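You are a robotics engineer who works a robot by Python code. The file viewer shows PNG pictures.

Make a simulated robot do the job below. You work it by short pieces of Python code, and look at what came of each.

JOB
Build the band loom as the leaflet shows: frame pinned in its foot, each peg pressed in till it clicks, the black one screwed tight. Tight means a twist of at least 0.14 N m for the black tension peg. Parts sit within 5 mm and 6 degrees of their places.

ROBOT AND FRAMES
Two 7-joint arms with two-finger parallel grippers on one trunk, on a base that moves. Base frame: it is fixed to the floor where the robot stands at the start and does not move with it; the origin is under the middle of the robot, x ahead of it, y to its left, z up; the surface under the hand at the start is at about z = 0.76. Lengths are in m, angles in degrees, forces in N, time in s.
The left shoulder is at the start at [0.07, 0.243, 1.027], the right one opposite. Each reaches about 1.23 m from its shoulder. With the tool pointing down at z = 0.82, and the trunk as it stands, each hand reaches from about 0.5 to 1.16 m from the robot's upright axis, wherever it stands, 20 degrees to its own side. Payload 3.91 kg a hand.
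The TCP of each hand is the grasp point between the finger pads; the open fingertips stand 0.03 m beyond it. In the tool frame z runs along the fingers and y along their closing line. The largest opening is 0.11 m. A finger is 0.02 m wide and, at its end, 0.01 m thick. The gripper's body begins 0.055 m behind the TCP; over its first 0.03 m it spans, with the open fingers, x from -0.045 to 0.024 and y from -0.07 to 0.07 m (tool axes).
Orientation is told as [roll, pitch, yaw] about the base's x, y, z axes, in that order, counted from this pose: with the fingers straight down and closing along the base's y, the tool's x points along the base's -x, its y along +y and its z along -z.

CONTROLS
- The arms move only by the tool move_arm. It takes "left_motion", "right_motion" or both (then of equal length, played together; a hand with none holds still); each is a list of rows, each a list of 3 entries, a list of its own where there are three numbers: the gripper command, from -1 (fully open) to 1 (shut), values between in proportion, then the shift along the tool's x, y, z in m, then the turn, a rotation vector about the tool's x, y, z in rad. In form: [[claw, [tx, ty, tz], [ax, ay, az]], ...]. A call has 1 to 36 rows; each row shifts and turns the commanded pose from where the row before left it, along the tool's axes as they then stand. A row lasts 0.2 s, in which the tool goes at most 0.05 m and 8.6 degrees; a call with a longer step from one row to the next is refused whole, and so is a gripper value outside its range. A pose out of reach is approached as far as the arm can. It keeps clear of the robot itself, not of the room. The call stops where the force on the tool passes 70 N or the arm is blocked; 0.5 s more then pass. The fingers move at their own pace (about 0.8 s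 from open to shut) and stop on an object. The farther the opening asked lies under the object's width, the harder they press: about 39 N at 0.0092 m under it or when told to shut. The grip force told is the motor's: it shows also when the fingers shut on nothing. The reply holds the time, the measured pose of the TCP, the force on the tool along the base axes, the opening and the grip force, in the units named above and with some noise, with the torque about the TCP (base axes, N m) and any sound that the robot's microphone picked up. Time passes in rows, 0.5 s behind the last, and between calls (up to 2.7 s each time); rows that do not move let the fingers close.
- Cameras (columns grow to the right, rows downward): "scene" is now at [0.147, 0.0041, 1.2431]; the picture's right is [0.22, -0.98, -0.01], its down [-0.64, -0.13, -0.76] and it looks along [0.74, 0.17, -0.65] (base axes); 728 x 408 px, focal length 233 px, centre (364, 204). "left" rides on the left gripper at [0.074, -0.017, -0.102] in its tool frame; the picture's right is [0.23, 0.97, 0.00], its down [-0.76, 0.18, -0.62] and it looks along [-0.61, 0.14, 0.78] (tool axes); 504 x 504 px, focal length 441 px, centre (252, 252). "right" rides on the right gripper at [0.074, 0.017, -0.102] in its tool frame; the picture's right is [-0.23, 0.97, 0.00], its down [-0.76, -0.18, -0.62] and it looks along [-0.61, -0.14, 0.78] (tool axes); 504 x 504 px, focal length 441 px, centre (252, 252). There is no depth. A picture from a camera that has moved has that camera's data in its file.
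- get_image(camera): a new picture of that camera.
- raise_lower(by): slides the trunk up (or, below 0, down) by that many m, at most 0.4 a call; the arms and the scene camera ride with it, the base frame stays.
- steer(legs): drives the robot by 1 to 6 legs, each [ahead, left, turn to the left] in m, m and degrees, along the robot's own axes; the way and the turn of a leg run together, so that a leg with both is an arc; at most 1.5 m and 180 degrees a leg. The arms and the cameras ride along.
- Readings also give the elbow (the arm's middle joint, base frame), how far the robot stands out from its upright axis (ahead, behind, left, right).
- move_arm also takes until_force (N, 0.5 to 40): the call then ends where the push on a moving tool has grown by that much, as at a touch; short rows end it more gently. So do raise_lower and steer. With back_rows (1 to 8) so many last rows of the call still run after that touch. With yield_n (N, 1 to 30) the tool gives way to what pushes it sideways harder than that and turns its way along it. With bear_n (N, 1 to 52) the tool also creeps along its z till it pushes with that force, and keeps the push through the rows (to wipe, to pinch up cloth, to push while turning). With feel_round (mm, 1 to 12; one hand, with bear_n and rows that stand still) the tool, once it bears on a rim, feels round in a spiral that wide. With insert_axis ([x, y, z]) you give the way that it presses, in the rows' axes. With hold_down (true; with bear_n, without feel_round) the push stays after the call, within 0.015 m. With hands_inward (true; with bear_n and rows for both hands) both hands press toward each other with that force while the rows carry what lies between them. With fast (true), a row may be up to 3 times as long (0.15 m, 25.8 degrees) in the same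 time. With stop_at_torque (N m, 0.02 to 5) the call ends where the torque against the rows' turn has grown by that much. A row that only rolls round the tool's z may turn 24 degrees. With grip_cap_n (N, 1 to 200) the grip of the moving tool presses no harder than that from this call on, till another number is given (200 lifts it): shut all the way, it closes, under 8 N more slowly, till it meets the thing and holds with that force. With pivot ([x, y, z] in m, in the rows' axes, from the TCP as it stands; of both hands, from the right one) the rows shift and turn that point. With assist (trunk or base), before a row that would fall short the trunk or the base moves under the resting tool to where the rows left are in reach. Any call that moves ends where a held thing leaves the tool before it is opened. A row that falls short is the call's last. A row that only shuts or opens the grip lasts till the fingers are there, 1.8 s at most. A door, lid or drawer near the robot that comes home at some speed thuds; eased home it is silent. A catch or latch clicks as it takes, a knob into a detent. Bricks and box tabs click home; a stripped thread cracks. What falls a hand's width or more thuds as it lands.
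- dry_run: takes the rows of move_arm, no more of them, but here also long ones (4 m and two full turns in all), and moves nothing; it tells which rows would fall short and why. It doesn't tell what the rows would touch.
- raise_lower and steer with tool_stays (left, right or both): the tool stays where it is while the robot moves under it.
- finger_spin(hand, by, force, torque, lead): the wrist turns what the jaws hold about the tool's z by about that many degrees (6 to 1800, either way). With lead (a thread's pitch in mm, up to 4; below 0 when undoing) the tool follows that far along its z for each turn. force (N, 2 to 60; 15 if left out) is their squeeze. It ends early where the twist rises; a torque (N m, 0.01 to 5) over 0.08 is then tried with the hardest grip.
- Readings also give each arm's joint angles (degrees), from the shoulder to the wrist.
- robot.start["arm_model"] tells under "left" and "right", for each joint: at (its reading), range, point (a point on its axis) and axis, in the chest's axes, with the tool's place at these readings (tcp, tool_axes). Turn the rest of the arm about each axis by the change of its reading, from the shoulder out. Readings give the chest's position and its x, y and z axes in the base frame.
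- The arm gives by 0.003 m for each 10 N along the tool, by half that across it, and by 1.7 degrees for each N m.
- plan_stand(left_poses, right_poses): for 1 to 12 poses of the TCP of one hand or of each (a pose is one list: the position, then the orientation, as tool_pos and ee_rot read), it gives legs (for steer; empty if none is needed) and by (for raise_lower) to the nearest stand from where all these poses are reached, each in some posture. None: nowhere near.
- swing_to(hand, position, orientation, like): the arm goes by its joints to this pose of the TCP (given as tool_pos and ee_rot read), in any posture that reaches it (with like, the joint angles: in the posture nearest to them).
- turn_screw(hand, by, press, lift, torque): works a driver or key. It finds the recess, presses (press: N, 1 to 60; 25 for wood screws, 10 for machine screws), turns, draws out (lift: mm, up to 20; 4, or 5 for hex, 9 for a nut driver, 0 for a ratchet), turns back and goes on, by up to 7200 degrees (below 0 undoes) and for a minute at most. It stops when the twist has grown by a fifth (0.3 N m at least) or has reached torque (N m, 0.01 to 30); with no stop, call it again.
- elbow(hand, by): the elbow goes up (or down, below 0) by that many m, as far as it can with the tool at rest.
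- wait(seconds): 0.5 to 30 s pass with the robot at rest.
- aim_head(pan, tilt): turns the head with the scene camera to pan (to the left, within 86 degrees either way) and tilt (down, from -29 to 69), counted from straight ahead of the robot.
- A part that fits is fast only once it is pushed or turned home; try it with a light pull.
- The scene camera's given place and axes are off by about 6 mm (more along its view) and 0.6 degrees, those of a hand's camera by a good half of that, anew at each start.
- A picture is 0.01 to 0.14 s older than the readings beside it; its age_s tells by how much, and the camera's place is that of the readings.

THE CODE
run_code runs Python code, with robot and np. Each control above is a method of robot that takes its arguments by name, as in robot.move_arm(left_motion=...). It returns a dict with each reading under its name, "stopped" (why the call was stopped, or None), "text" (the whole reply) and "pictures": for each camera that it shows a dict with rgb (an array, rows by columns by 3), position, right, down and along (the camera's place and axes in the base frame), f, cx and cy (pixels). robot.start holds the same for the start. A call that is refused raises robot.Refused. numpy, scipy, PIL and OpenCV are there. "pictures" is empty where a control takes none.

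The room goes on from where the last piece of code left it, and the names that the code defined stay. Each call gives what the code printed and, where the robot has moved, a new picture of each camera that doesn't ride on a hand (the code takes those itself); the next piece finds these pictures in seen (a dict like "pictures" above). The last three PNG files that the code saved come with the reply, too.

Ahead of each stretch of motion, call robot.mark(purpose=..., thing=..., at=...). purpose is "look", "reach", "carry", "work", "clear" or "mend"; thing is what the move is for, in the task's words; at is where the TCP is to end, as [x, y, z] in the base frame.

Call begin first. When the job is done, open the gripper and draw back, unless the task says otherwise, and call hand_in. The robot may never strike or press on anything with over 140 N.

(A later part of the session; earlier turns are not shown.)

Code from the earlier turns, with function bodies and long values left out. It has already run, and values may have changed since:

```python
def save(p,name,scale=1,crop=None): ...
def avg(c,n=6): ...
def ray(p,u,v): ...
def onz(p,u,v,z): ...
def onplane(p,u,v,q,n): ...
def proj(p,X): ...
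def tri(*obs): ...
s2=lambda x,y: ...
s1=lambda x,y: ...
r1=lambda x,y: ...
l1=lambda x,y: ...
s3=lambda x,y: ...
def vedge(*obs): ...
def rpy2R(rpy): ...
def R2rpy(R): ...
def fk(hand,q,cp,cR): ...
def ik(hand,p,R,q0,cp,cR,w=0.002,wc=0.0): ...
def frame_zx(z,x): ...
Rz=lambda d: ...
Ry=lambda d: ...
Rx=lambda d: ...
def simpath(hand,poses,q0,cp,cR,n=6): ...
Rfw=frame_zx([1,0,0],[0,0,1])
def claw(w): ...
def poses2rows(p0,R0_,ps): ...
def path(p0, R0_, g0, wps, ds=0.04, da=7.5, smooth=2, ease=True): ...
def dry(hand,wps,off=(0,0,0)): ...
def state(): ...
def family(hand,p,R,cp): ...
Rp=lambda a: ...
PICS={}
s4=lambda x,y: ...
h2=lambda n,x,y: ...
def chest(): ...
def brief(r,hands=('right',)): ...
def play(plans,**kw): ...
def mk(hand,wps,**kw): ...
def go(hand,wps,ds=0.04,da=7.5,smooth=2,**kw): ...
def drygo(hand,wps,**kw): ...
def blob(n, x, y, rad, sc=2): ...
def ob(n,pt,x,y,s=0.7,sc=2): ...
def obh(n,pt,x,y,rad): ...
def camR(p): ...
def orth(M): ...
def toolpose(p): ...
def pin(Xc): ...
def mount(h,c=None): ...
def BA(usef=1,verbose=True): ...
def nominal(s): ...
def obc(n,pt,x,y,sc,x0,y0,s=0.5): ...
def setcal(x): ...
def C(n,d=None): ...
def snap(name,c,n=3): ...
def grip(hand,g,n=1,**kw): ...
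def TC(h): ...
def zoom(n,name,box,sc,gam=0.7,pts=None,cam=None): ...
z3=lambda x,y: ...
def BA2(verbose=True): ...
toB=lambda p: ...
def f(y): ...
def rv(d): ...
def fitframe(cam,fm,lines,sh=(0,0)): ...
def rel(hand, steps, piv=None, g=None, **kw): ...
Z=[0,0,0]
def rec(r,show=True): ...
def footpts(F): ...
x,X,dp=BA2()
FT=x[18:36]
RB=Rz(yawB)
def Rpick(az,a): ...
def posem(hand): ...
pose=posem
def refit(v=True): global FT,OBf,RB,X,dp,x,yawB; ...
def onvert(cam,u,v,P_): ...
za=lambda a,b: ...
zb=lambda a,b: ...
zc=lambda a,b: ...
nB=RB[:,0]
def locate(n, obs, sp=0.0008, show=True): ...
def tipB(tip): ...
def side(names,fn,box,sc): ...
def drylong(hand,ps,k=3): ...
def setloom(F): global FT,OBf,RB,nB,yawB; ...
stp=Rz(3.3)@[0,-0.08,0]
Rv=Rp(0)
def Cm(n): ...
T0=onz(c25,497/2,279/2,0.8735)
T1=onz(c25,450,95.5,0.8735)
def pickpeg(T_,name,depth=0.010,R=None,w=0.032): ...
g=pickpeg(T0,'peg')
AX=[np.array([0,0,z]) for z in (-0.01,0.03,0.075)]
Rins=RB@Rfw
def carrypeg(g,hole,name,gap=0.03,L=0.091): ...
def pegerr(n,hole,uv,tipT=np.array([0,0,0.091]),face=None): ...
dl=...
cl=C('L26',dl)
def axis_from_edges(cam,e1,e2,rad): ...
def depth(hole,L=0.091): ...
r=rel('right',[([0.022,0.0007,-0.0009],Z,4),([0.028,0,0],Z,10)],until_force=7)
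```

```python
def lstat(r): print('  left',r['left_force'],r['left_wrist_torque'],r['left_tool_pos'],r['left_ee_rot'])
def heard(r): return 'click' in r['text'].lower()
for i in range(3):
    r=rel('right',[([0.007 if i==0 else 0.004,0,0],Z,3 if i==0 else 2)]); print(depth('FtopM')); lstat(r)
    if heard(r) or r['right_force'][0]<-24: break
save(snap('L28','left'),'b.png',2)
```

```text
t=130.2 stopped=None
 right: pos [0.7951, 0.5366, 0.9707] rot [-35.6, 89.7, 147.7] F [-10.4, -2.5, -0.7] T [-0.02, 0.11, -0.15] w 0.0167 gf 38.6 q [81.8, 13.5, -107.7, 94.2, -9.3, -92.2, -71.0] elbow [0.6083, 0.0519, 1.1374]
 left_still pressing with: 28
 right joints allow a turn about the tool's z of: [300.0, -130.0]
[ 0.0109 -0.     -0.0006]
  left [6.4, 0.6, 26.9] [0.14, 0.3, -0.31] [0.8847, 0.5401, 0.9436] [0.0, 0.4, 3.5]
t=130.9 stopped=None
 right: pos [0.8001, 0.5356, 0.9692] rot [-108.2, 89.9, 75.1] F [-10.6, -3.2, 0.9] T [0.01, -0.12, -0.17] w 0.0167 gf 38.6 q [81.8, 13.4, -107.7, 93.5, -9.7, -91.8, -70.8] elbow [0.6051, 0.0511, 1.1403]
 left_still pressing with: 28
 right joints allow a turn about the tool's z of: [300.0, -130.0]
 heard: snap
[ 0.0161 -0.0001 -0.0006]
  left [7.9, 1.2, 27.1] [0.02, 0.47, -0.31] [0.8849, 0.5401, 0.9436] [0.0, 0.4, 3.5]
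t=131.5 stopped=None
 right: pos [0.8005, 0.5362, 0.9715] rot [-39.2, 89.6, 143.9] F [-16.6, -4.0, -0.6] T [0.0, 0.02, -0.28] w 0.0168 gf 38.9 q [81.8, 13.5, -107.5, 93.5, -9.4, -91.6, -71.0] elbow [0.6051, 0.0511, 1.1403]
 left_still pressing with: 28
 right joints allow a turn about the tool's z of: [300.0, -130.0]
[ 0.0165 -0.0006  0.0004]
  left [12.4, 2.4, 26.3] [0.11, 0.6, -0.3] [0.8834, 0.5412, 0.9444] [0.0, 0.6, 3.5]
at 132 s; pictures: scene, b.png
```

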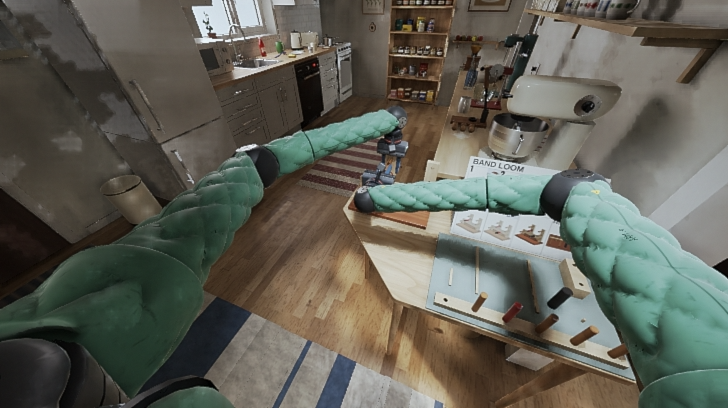

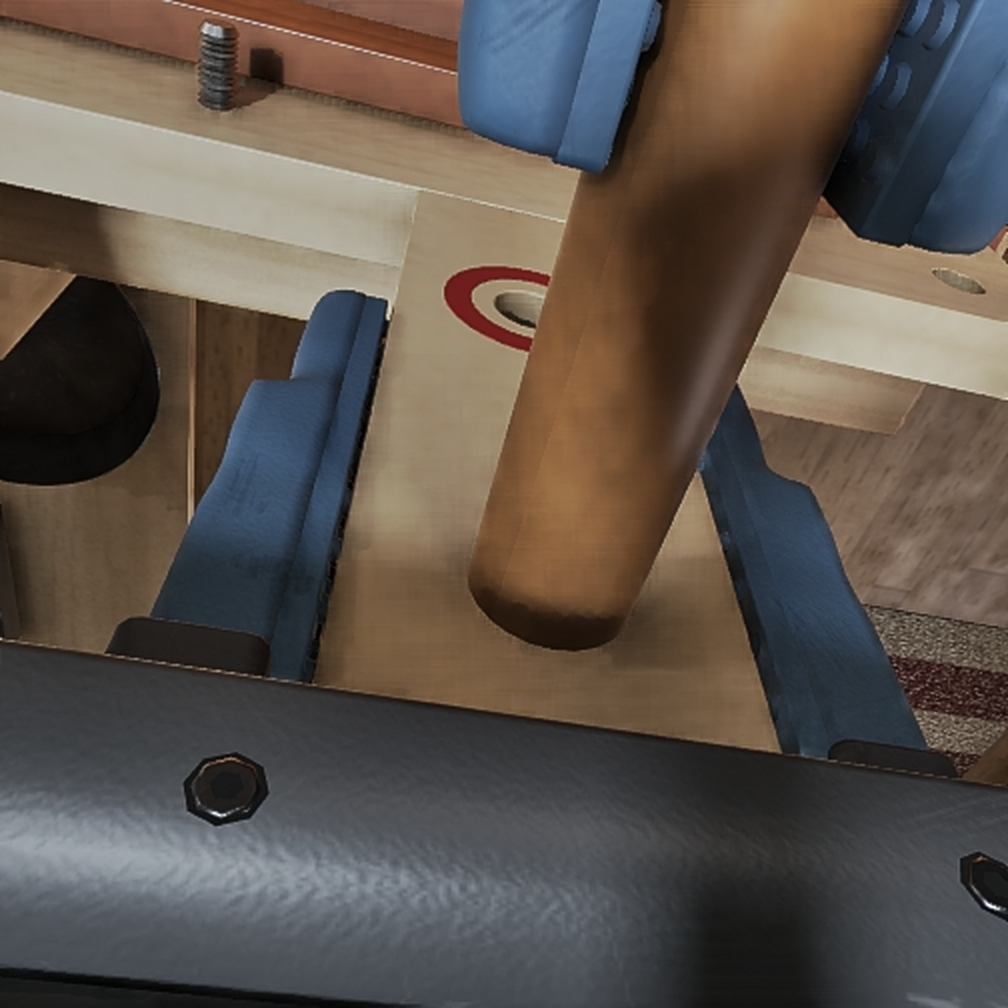

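```python
def heard(r): return 'heard' in r
r=rel('right',[([-0.011,0,0],Z,4),(Z,Z,2)]); print(depth('FtopM')); lstat(r)
snap('L29','left'); side(['L28','L29'],'b.png',(180,200,380,350),3.5)
```

```text
t=132.8 stopped=None
 right: pos [0.7996, 0.536, 0.9707] rot [-38.4, 89.7, 144.9] F [2.1, -2.0, -1.6] T [0.0, 0.07, -0.11] w 0.0168 gf 39.2 q [81.7, 13.6, -107.5, 93.9, -9.5, -91.9, -71.1] elbow [0.6057, 0.0529, 1.137]
 left_mean force: [-1.23, 1.13, 28.22]
 left_still pressing with: 28
 right_mean force: [1.54, -1.7, -1.57]
 right joints allow a turn about the tool's z of: [300.0, -130.0]
[ 0.0145 -0.0002 -0.0005]
  left [-2.0, 1.4, 27.9] [0.22, 0.0, -0.21] [0.8824, 0.5408, 0.944] [0.0, -0.2, 3.5]
at 133 s; pictures: scene, b.png
```

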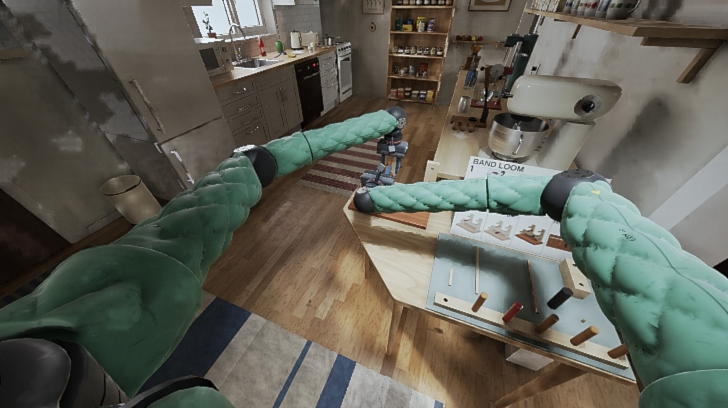

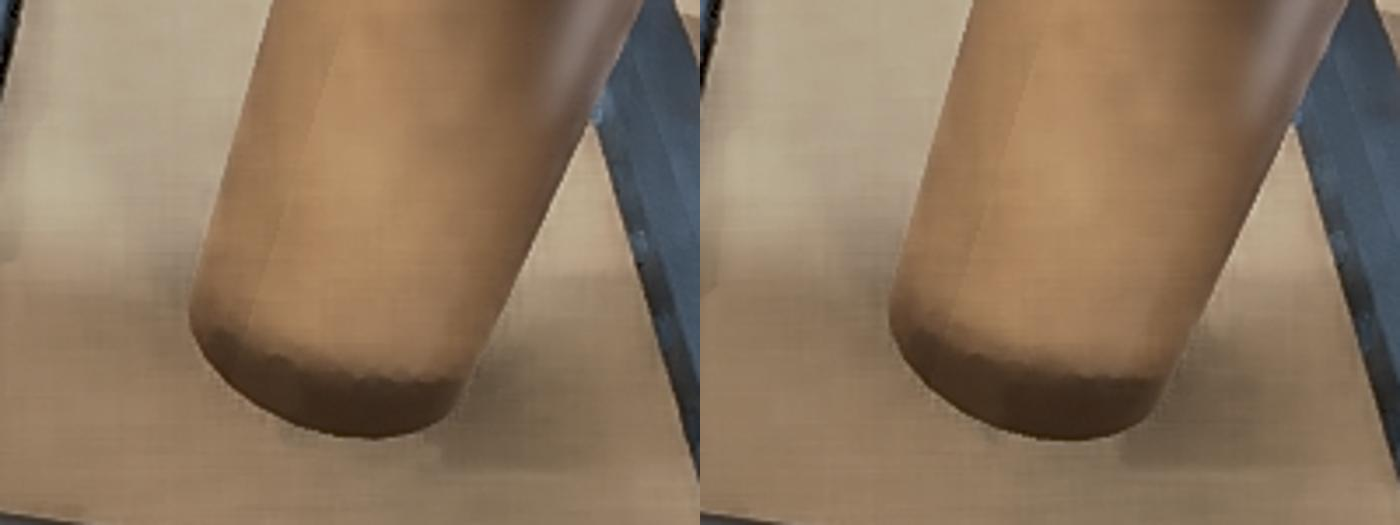

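```python
c32=claw(0.032)
def leave_to(T_,name,nxt,R=None,w=0.036,up=0.06):
    R=Rv if R is None else R
    pr,Rr=pose('right'); back=pr-nB*0.065
    robot.mark(purpose='clear',thing=name,at=back.tolist())
    pre=T_+[0,0,up]; cw=claw(w)
    mid=np.array([0.63,(pre[1]+back[1])/2,max(0.97,back[2]+0.02)])
    wr=[(back,Rins,c32,1.3),(back+RB@[-0.02,-0.03,0.03],Rp(80),c32),(mid,Rp(40),cw),(pre+[0.01,0.01,0.02],R,cw),(pre,R,cw,2)]
    ps=[(pr,Rr,c32)]+path(pr,Rr,c32,wr)
    if drylong('right',ps,2):
        grip('right',c32)
        robot.mark(purpose='reach',thing=nxt,at=(T_-[0,0,0.01]).tolist())
        return play({'right':ps[1:]})
r=leave_to(T1,'peg','peg')
snap('R29','right',4); zoom('R29','a.png',(0,0,504,504),2,pts=[T1,T1+stp])
```

```text
every row is in reach
t=133.7 stopped=None
 right: pos [0.7988, 0.5368, 0.9707] rot [138.2, 89.8, -38.4] F [-0.2, -0.1, 0.4] T [-0.01, 0.03, -0.02] w 0.032 gf 0.1 q [81.7, 13.5, -107.7, 93.9, -9.8, -91.9, -71.2] elbow [0.6057, 0.0529, 1.137]
 left_mean force: [0.1, 0.43, 27.8]
 left_still pressing with: 28
 right_mean force: [0.72, -0.67, -0.23]
 right joints allow a turn about the tool's z of: [300.0, -130.0]
t=138.5 stopped=None
 right: pos [0.4939, 0.136, 0.9323] rot [-0.2, 0.2, -175.8] F [0.5, 1.0, 0.5] T [0.02, 0.03, 0.04] w 0.0346 gf 0.0 q [74.7, 62.4, -88.4, 138.8, 75.7, -87.2, -95.6] elbow [0.4383, -0.3627, 1.1532]
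 left_still pressing with: 28
 right joints allow a turn about the tool's z of: [270.0, -70.0]
at 139 s; pictures: scene, a.png
```

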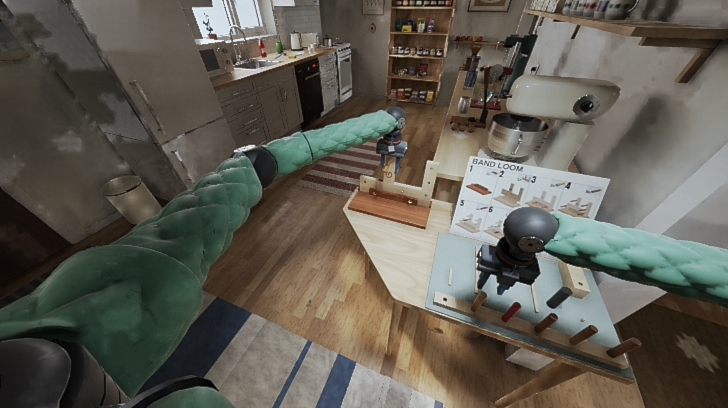

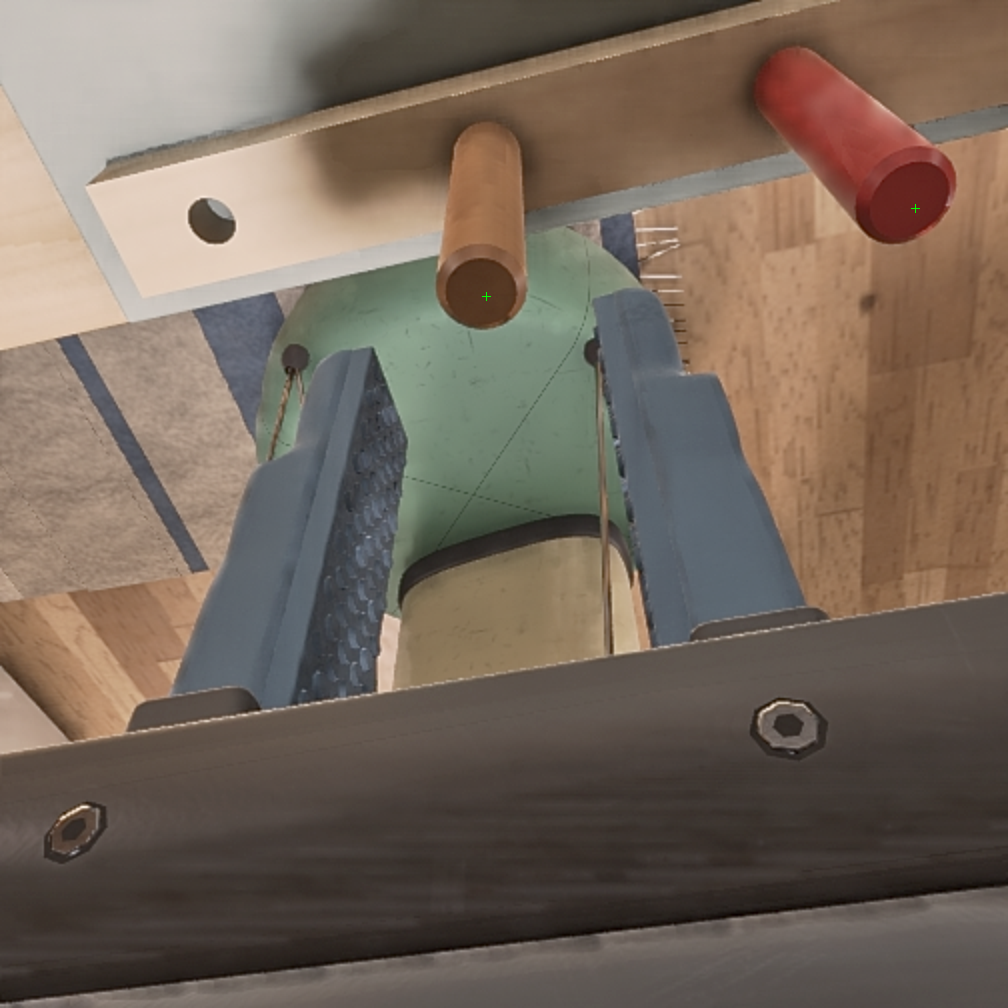

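```python
c29=Cm('R29'); T1=onz(c29,481/2,292/2,0.8735); T2=onz(c29,910/2,200.5/2,0.8735); print(T1,T2)
g=pickpeg(T1,'peg'); snap('R30','right',2)
grip('right',1.0)
def carrypeg(g,hole,name,gap=0.03,L=0.091):
    t=X[hole]-nB*(L+gap)
    mid=np.array([0.64,(g[1]+t[1])/2+0.02,max(0.99,t[2]+0.03)])
    wr=[(g+[0,0,0.035],Rv,1,2.5),(g+[0.035,0.015,0.125],Rp(5),1),(mid,Rp(45),1),(t-0.012*nB+[0,-0.02,0.03],Rp(84),1),(t,Rins,1,2.5)]
    ps=mk('right',wr)
    if drylong('right',ps,2):
        robot.mark(purpose='carry',thing=name,at=(X[hole]-nB*0.075).tolist())
        return play({'right':ps})
def showpeg(n,hole):
    snap(n,'right',4); tp,R=pose('right')
    zoom(n,'a.png',(150,50,350,300),5,pts=AX+[np.array([0,0,0.091]),R.T@(X[hole]-tp)],cam=TC('right')); save(PICS[n],'c.png',1.5); print(depth(hole))
r=carrypeg(g,'FtopR','peg'); showpeg('R31','FtopR')
```

```text
[0.4956 0.1385 0.8735] [0.5008 0.0588 0.8735]
t=140.2 stopped=None
 right: pos [0.4952, 0.1388, 0.8629] rot [-0.1, -0.3, -176.3] F [-1.2, -0.3, 0.7] T [0.03, -0.02, -0.01] w 0.0289 gf 0.0 q [70.2, 60.7, -92.4, 135.5, 69.0, -83.2, -95.5] elbow [0.4385, -0.3536, 1.1258]
 left_still pressing with: 28
 right joints allow a turn about the tool's z of: [270.0, -80.0]
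[0.4956 0.1385 0.8635] [0.4946 0.1386 0.8628]
t=140.9 stopped=None
 right: pos [0.4947, 0.1384, 0.8626] rot [-0.1, -0.3, -176.3] F [0.3, 0.3, 0.1] T [-0.06, -0.02, 0.02] w 0.0168 gf 39.2 q [70.2, 60.8, -92.4, 135.6, 69.0, -83.2, -95.5] elbow [0.4385, -0.3536, 1.1258]
 left_mean force: [-0.78, 3.97, 27.56]
 left_still pressing with: 28
 right_mean force: [-0.09, -0.43, -0.13]
 right joints allow a turn about the tool's z of: [270.0, -80.0]
every row is in reach
t=145.3 stopped=None
 right: pos [0.766, 0.3691, 0.9706] rot [68.8, 89.8, -107.5] F [0.6, 0.4, -0.4] T [0.02, 0.02, 0.01] w 0.0167 gf 39.4 q [76.9, 32.3, -103.8, 111.9, -18.6, -91.7, -75.5] elbow [0.5786, -0.1274, 1.1105]
 left_still pressing with: 28
 right joints allow a turn about the tool's z of: [310.0, -130.0]
[-0.0288  0.001   0.0003]
at 145 s; pictures: scene, a.png, c.png
```

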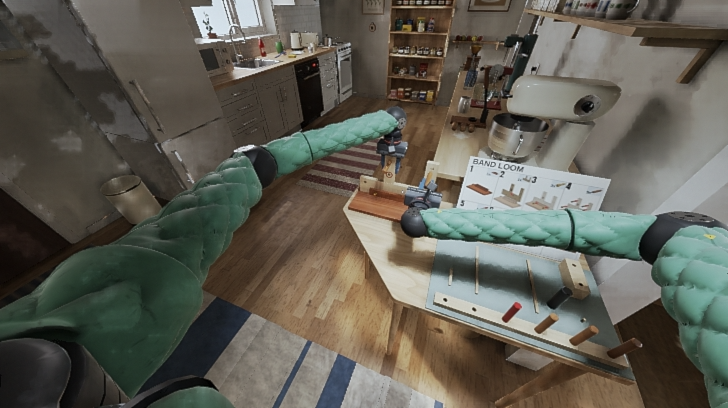

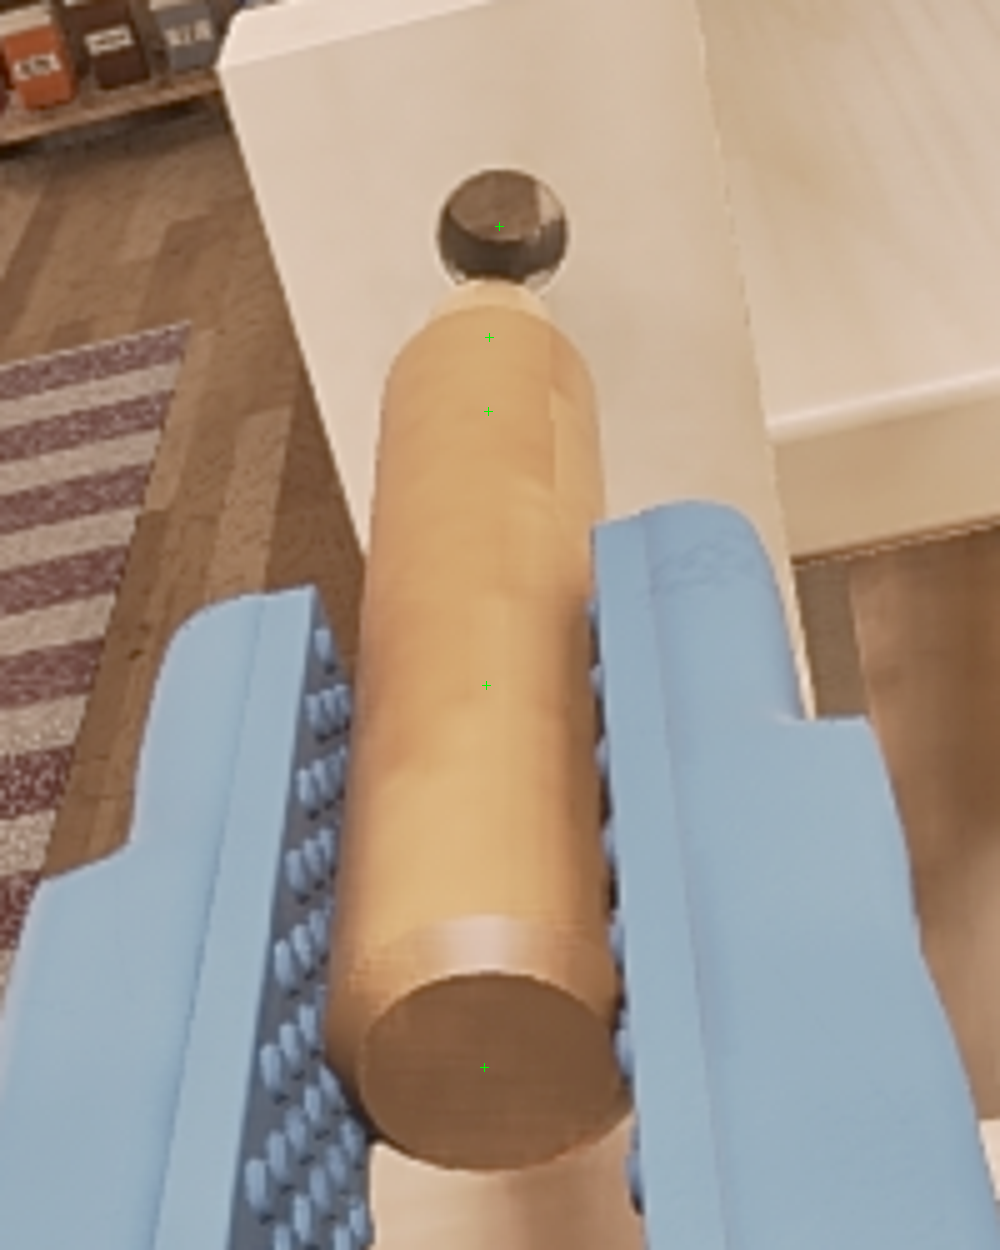

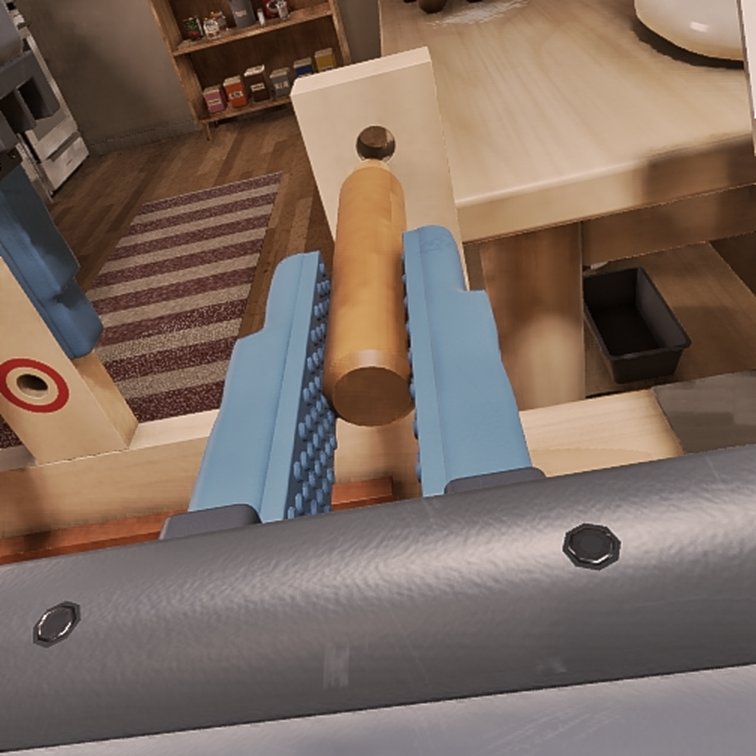

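```python
def insertpeg(n,hole,name,hx,hy,tipv=280,F=18):
    tip=np.array([0.0003-(tipv-280)/5*0.00047,0.0002,0.091])
    e,ax=pegerr(n,hole,(150+hx/5,50+hy/5),tip)
    robot.mark(purpose='work',thing=name,at=(X[hole]-nB*0.075).tolist())
    r=rel('right',[([e[0]-0.008,e[1],e[2]],[0,ax[2],-ax[1]],4),([0.015,0,0],Z,5)],piv=tip,until_force=6); d=depth(hole); print(d)
    if r['stopped'] and d[0]<0.004: return False
    return presspeg(hole,F)
def presspeg(hole,F=18):
    r=rel('right',[([0.024,0,0],Z,11)],until_force=F); print(depth(hole)); lstat(r)
    return heard(r)
ok=insertpeg('R31','FtopR','peg',503,233); print(ok)
showpeg('R32','FtopR')
```

```text
hole seen - model [ 0.     -0.0001 -0.0007] hole - tip [ 0.0288 -0.0009 -0.0013] axis [ 0.0083 -0.0359]
t=147.6 stopped=None
 right: pos [0.8022, 0.3698, 0.9703] rot [98.0, 89.8, -78.5] F [-3.5, -0.8, -0.2] T [-0.02, -0.08, -0.08] w 0.0167 gf 38.9 q [77.0, 32.0, -102.9, 107.8, -18.2, -87.9, -75.0] elbow [0.578, -0.1233, 1.1111]
 left_still pressing with: 28
 right joints allow a turn about the tool's z of: [310.0, -130.0]
[ 0.0071 -0.0002 -0.0006]
t=150.1 stopped=stopped in row 10 (right hand): the force on the tool changed by as much as was asked; the commanded pose now lies on the row's line, as far along as the tool got
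 right: pos [0.8126, 0.3715, 0.9713] rot [87.3, 89.8, -89.6] F [-5.9, -2.8, 0.2] T [-0.02, 0.06, -0.16] w 0.0168 gf 39.3 q [76.8, 31.7, -102.3, 106.4, -17.9, -87.1, -75.2] elbow [0.5794, -0.1186, 1.1141]
 left_still pressing with: 28
 right joints allow a turn about the tool's z of: [310.0, -130.0]
 heard: snap
 stopped in row 10 (right hand): the force on the tool changed by as much as was asked; the commanded pose now lies on the row's line, as far along as the tool got
[ 0.0174 -0.0002 -0.0003]
  left [4.3, 1.9, 27.3] [-0.03, -0.06, 0.01] [0.8826, 0.5416, 0.9428] [0.0, -0.4, 4.1]
True
[ 0.0174 -0.0002 -0.0003]
at 150 s; pictures: scene, a.png, c.png
```

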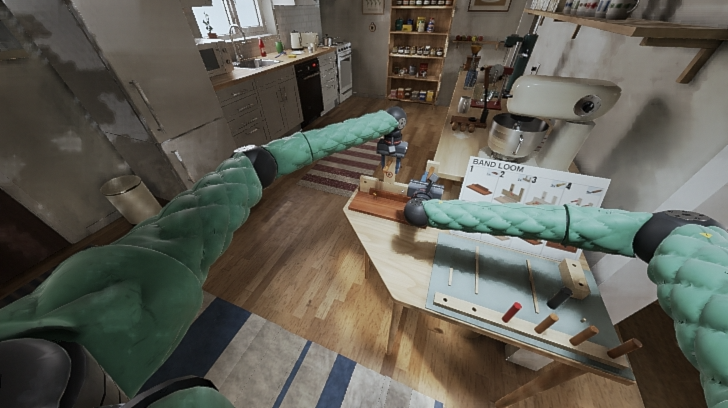

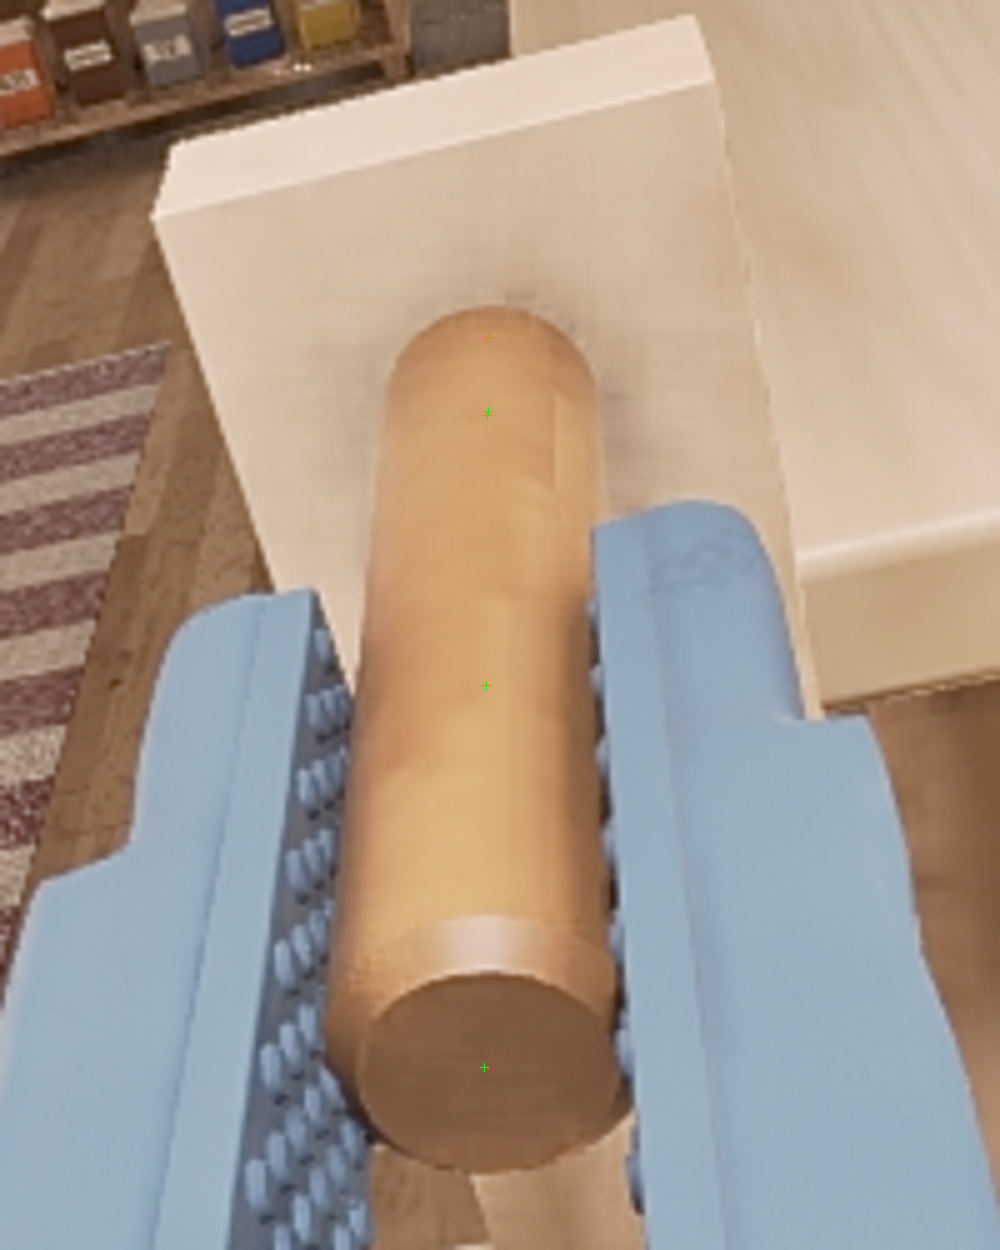

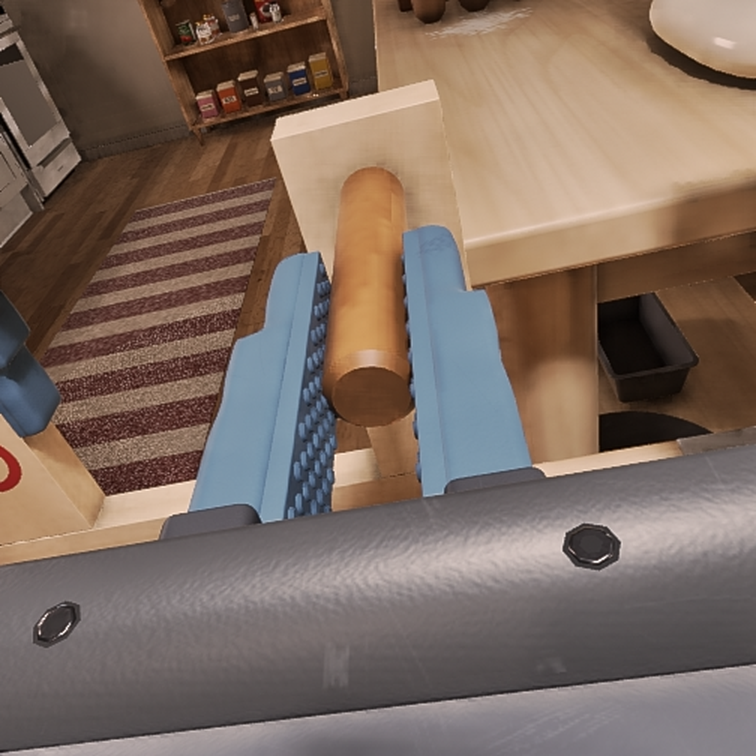

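```python
def pulltest(hole):
    f0=state()['right_force'][0]; d0=depth(hole)[0]
    r=rel('right',[([(min(f0,0)-4)*0.00058,0,0],Z,2),(Z,Z,2)]); d1=depth(hole)[0]; lstat(r)
    print('pull',r['right_mean force'],d0,d1); return r['right_mean force'][0]>1.5
stp=(T2-T0)/2*[1,1,0]; stp*=0.08/np.linalg.norm(stp); stp=Rz(3.9)@[0,-0.08,0]; T3=T2+stp
if pulltest('FtopR'):
    r=leave_to(T3,'peg','peg',up=0.05)
    snap('R33','right',4); zoom('R33','a.png',(0,0,504,504),2,pts=[T2,T3,T3+stp])
```

```text
t=151.0 stopped=None
 right: pos [0.8104, 0.3699, 0.9702] rot [113.0, 89.8, -63.4] F [5.6, -1.0, -1.3] T [-0.02, 0.04, -0.07] w 0.0168 gf 38.6 q [76.8, 31.9, -102.4, 106.7, -18.2, -87.0, -75.1] elbow [0.5778, -0.1252, 1.112]
 left_mean force: [-1.34, 2.64, 28.31]
 left_still pressing with: 28
 right_mean force: [5.2, -0.06, -0.71]
 right joints allow a turn about the tool's z of: [310.0, -130.0]
  left [-1.0, 2.3, 27.6] [0.12, -0.39, 0.0] [0.882, 0.5408, 0.9437] [0.0, -0.8, 4.1]
pull [5.2, -0.06, -0.71] 0.01741897132815914 0.015520011729478702
every row is in reach
t=152.1 stopped=None
 right: pos [0.8099, 0.3697, 0.9706] rot [50.6, 89.8, -126.0] F [0.3, 1.1, 0.8] T [0.02, -0.01, 0.0] w 0.0317 gf 0.1 q [76.8, 31.9, -102.3, 106.8, -18.0, -87.1, -75.2] elbow [0.5778, -0.1252, 1.112]
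 left_mean force: [2.11, 2.64, 27.83]
 left_still pressing with: 28
 right_mean force: [0.39, -0.03, -0.09]
 right joints allow a turn about the tool's z of: [310.0, -130.0]
t=156.0 stopped=None
 right: pos [0.5074, -0.0226, 0.9211] rot [0.0, 0.1, -175.6] F [0.7, 0.2, 0.0] T [0.01, -0.01, 0.0] w 0.0349 gf 0.1 q [77.4, 82.3, -93.4, 137.9, 76.5, -80.7, -115.7] elbow [0.2865, -0.4645, 1.2005]
 left_still pressing with: 28
 right joints allow a turn about the tool's z of: [280.0, -50.0]
at 156 s; pictures: scene, a.png
```

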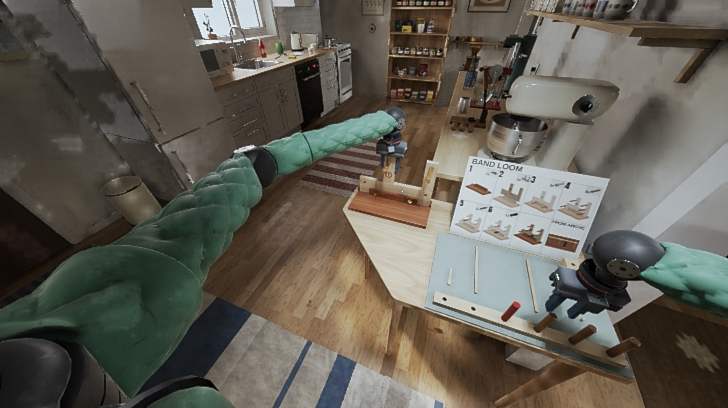

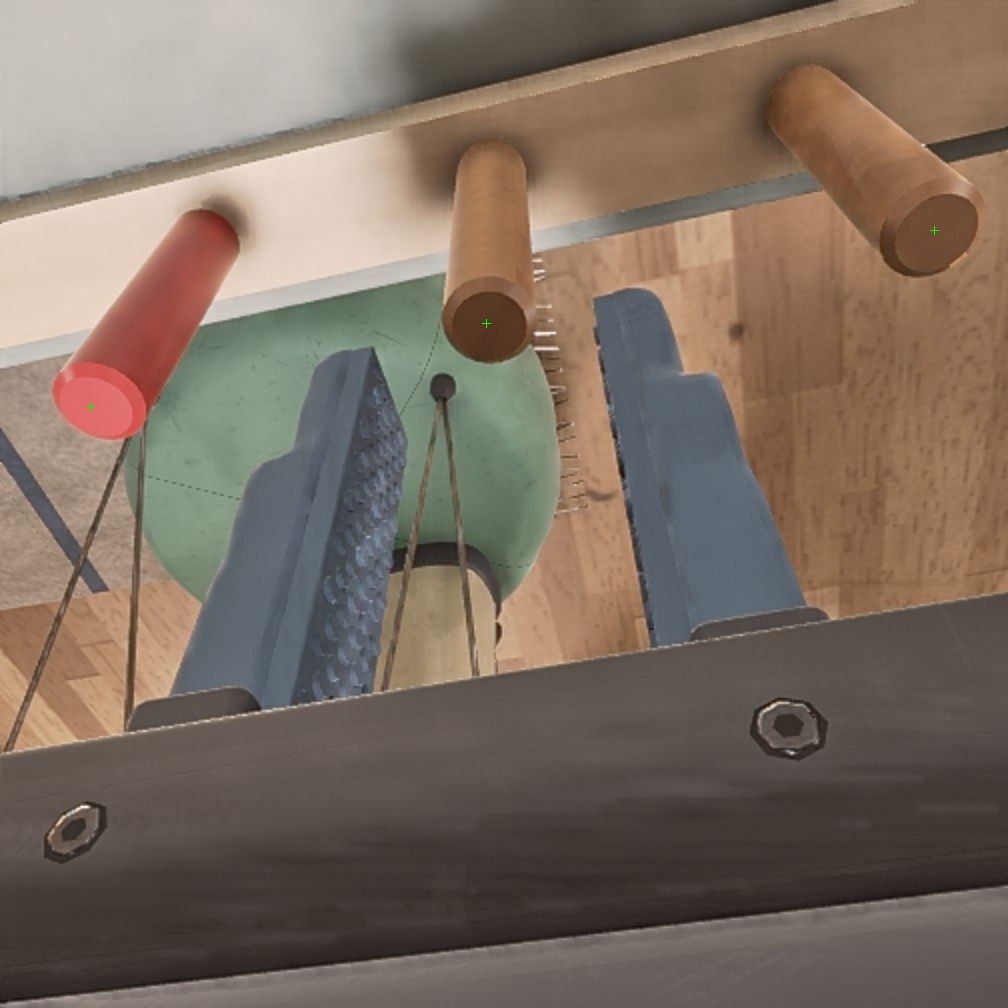

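```python
F=FT.copy(); F[2]+=np.radians(0.4); F[0]+=0.0005; setloom(F); Rins=RB@Rfw
c_=Cm('R33'); T3=onz(c_,490/2,327/2,0.8735); T4=onz(c_,936/2,232/2,0.8735); print(T3,T4)
g=pickpeg(T3,'peg'); grip('right',1.0)
r=carrypeg(g,'FmidR','peg'); showpeg('R34','FmidR')
```

```text
[ 0.5065 -0.0217  0.8735] [ 0.5122 -0.1008  0.8735]
t=157.4 stopped=None
 right: pos [0.5076, -0.022, 0.8648] rot [0.0, -0.1, -176.1] F [-0.4, 0.1, -0.9] T [0.04, 0.0, -0.01] w 0.0284 gf 0.1 q [75.2, 80.4, -98.8, 135.5, 70.9, -75.7, -114.1] elbow [0.2983, -0.4607, 1.1887]
 left_still pressing with: 28
 right joints allow a turn about the tool's z of: [280.0, -50.0]
[ 0.5065 -0.0217  0.8635] [ 0.5067 -0.0217  0.8649]
t=158.2 stopped=None
 right: pos [0.5055, -0.0217, 0.8651] rot [0.0, -0.1, -176.1] F [0.3, 0.0, -0.2] T [-0.04, 0.0, 0.01] w 0.0167 gf 39.4 q [75.2, 80.5, -98.7, 135.6, 71.0, -75.7, -114.2] elbow [0.2985, -0.46, 1.1883]
 left_mean force: [2.56, 3.42, 27.71]
 left_still pressing with: 28
 right_mean force: [-0.02, -0.1, -0.06]
 right joints allow a turn about the tool's z of: [280.0, -50.0]
every row is in reach
t=162.7 stopped=None
 right: pos [0.7675, 0.3669, 0.9086] rot [-137.6, 89.6, 45.9] F [-0.8, -0.8, -0.2] T [0.0, 0.0, 0.02] w 0.017 gf 39.0 q [71.6, 31.5, -104.1, 107.7, -23.8, -90.3, -72.8] elbow [0.5672, -0.1199, 1.0681]
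 left_still pressing with: 28
 right joints allow a turn about the tool's z of: [310.0, -130.0]
[-0.0289 -0.0012  0.0042]
at 163 s; pictures: scene, a.png, c.png
```

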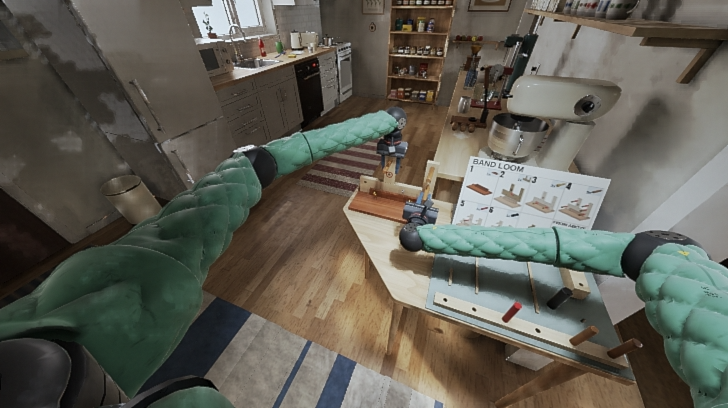

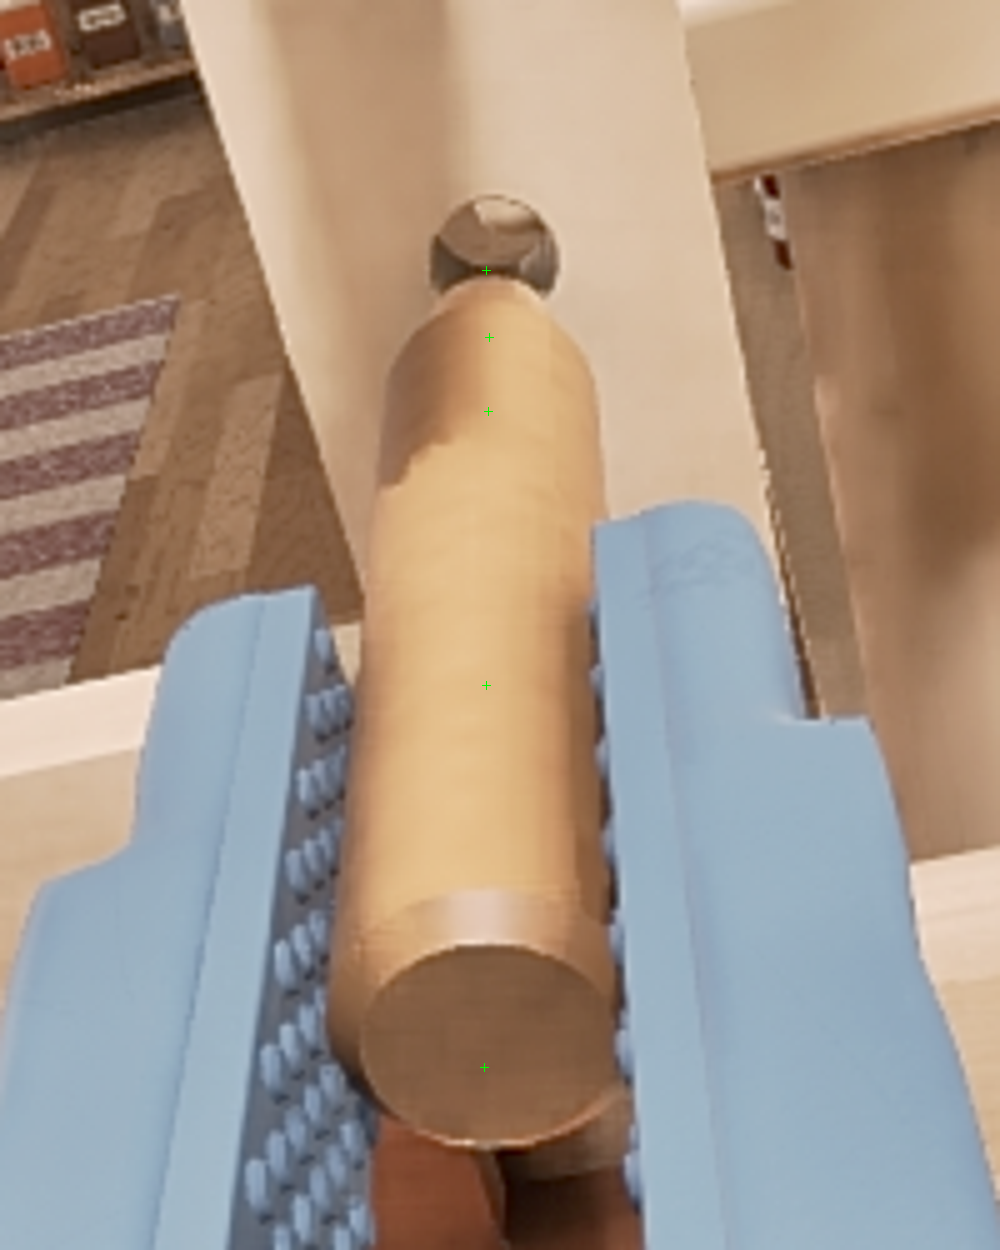

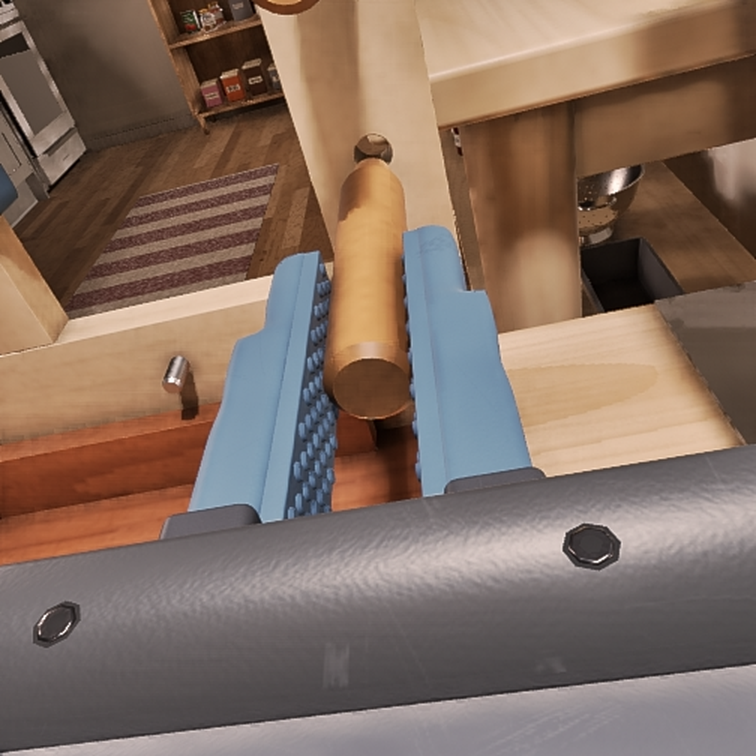

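```python
ok=insertpeg('R34','FmidR','peg',494,258,tipv=286,F=17); print(ok)
showpeg('R35','FmidR'); import shutil; shutil.copy('c.png','b.png')
if ok and pulltest('FmidR'):
    r=leave_to(T4,'peg','peg',up=0.05)
    snap('R36','right',4); zoom('R36','a.png',(0,0,504,504),2,pts=[T4,T4+stp])
```

```text
hole seen - model [-0.     -0.001   0.0011] hole - tip [ 0.0289  0.0004 -0.0028] axis [-0.4117  0.2241]
t=164.9 stopped=None
 right: pos [0.8031, 0.3712, 0.905] rot [-79.8, 89.8, 104.2] F [-4.9, -0.5, -0.9] T [-0.04, 0.09, 0.02] w 0.017 gf 39.1 q [72.4, 31.1, -104.0, 103.7, -22.8, -86.1, -71.6] elbow [0.5704, -0.1171, 1.0719]
 left_still pressing with: 28
 right joints allow a turn about the tool's z of: [310.0, -130.0]
[0.007  0.0002 0.0005]
t=167.0 stopped=stopped in row 8 (right hand): the force on the tool changed by as much as was asked; the commanded pose now lies on the row's line, as far along as the tool got
 right: pos [0.8112, 0.3709, 0.9033] rot [-146.4, 89.6, 37.8] F [0.2, 0.6, 1.0] T [0.02, -0.06, -0.01] w 0.017 gf 38.9 q [72.2, 30.8, -103.6, 102.5, -23.2, -85.4, -71.5] elbow [0.5697, -0.1138, 1.0716]
 left_still pressing with: 28
 right joints allow a turn about the tool's z of: [310.0, -130.0]
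 heard: snap
 stopped in row 8 (right hand): the force on the tool changed by as much as was asked; the commanded pose now lies on the row's line, as far along as the tool got
[ 0.0148 -0.0002 -0.0002]
  left [4.5, 2.0, 27.2] [-0.05, -0.07, 0.18] [0.8832, 0.5406, 0.9424] [0.1, -0.3, 4.5]
True
[ 0.0148 -0.0002 -0.0002]
t=167.9 stopped=None
 right: pos [0.8103, 0.3708, 0.9039] rot [-147.1, 89.7, 37.1] F [4.5, 1.1, -0.5] T [0.0, -0.1, 0.0] w 0.017 gf 39.2 q [72.2, 30.9, -103.6, 102.7, -23.2, -85.4, -71.5] elbow [0.5701, -0.1139, 1.0708]
 left_mean force: [1.35, 1.9, 27.25]
 left_still pressing with: 28
 right_mean force: [4.5, 0.8, 0.96]
 right joints allow a turn about the tool's z of: [310.0, -130.0]
  left [1.6, 1.2, 27.7] [0.17, -0.28, 0.2] [0.8823, 0.5413, 0.9426] [0.0, -0.7, 4.5]
pull [4.5, 0.8, 0.96] 0.014763775654076414 0.014017784574047981
every row is in reach
t=168.9 stopped=None
 right: pos [0.8104, 0.3698, 0.9047] rot [-141.8, 89.3, 42.5] F [-0.1, 0.0, -0.5] T [0.04, -0.01, 0.01] w 0.0321 gf 0.0 q [72.2, 31.0, -103.6, 102.7, -23.5, -85.2, -71.3] elbow [0.5705, -0.1186, 1.0696]
 left_mean force: [2.17, 1.85, 27.16]
 left_still pressing with: 28
 right_mean force: [0.68, 0.48, -0.23]
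 right joints allow a turn about the tool's z of: [310.0, -130.0]
t=173.0 stopped=None
 right: pos [0.5092, -0.1011, 0.9266] rot [0.0, -0.5, -176.1] F [0.5, 0.0, -0.2] T [0.03, 0.0, -0.04] w 0.0347 gf 0.0 q [76.9, 91.0, -92.4, 135.5, 79.0, -79.3, -126.3] elbow [0.2087, -0.4923, 1.2188]
 left_still pressing with: 28
 right joints allow a turn about the tool's z of: [290.0, -40.0]
at 173 s; pictures: scene, c.png, b.png, a.png
```

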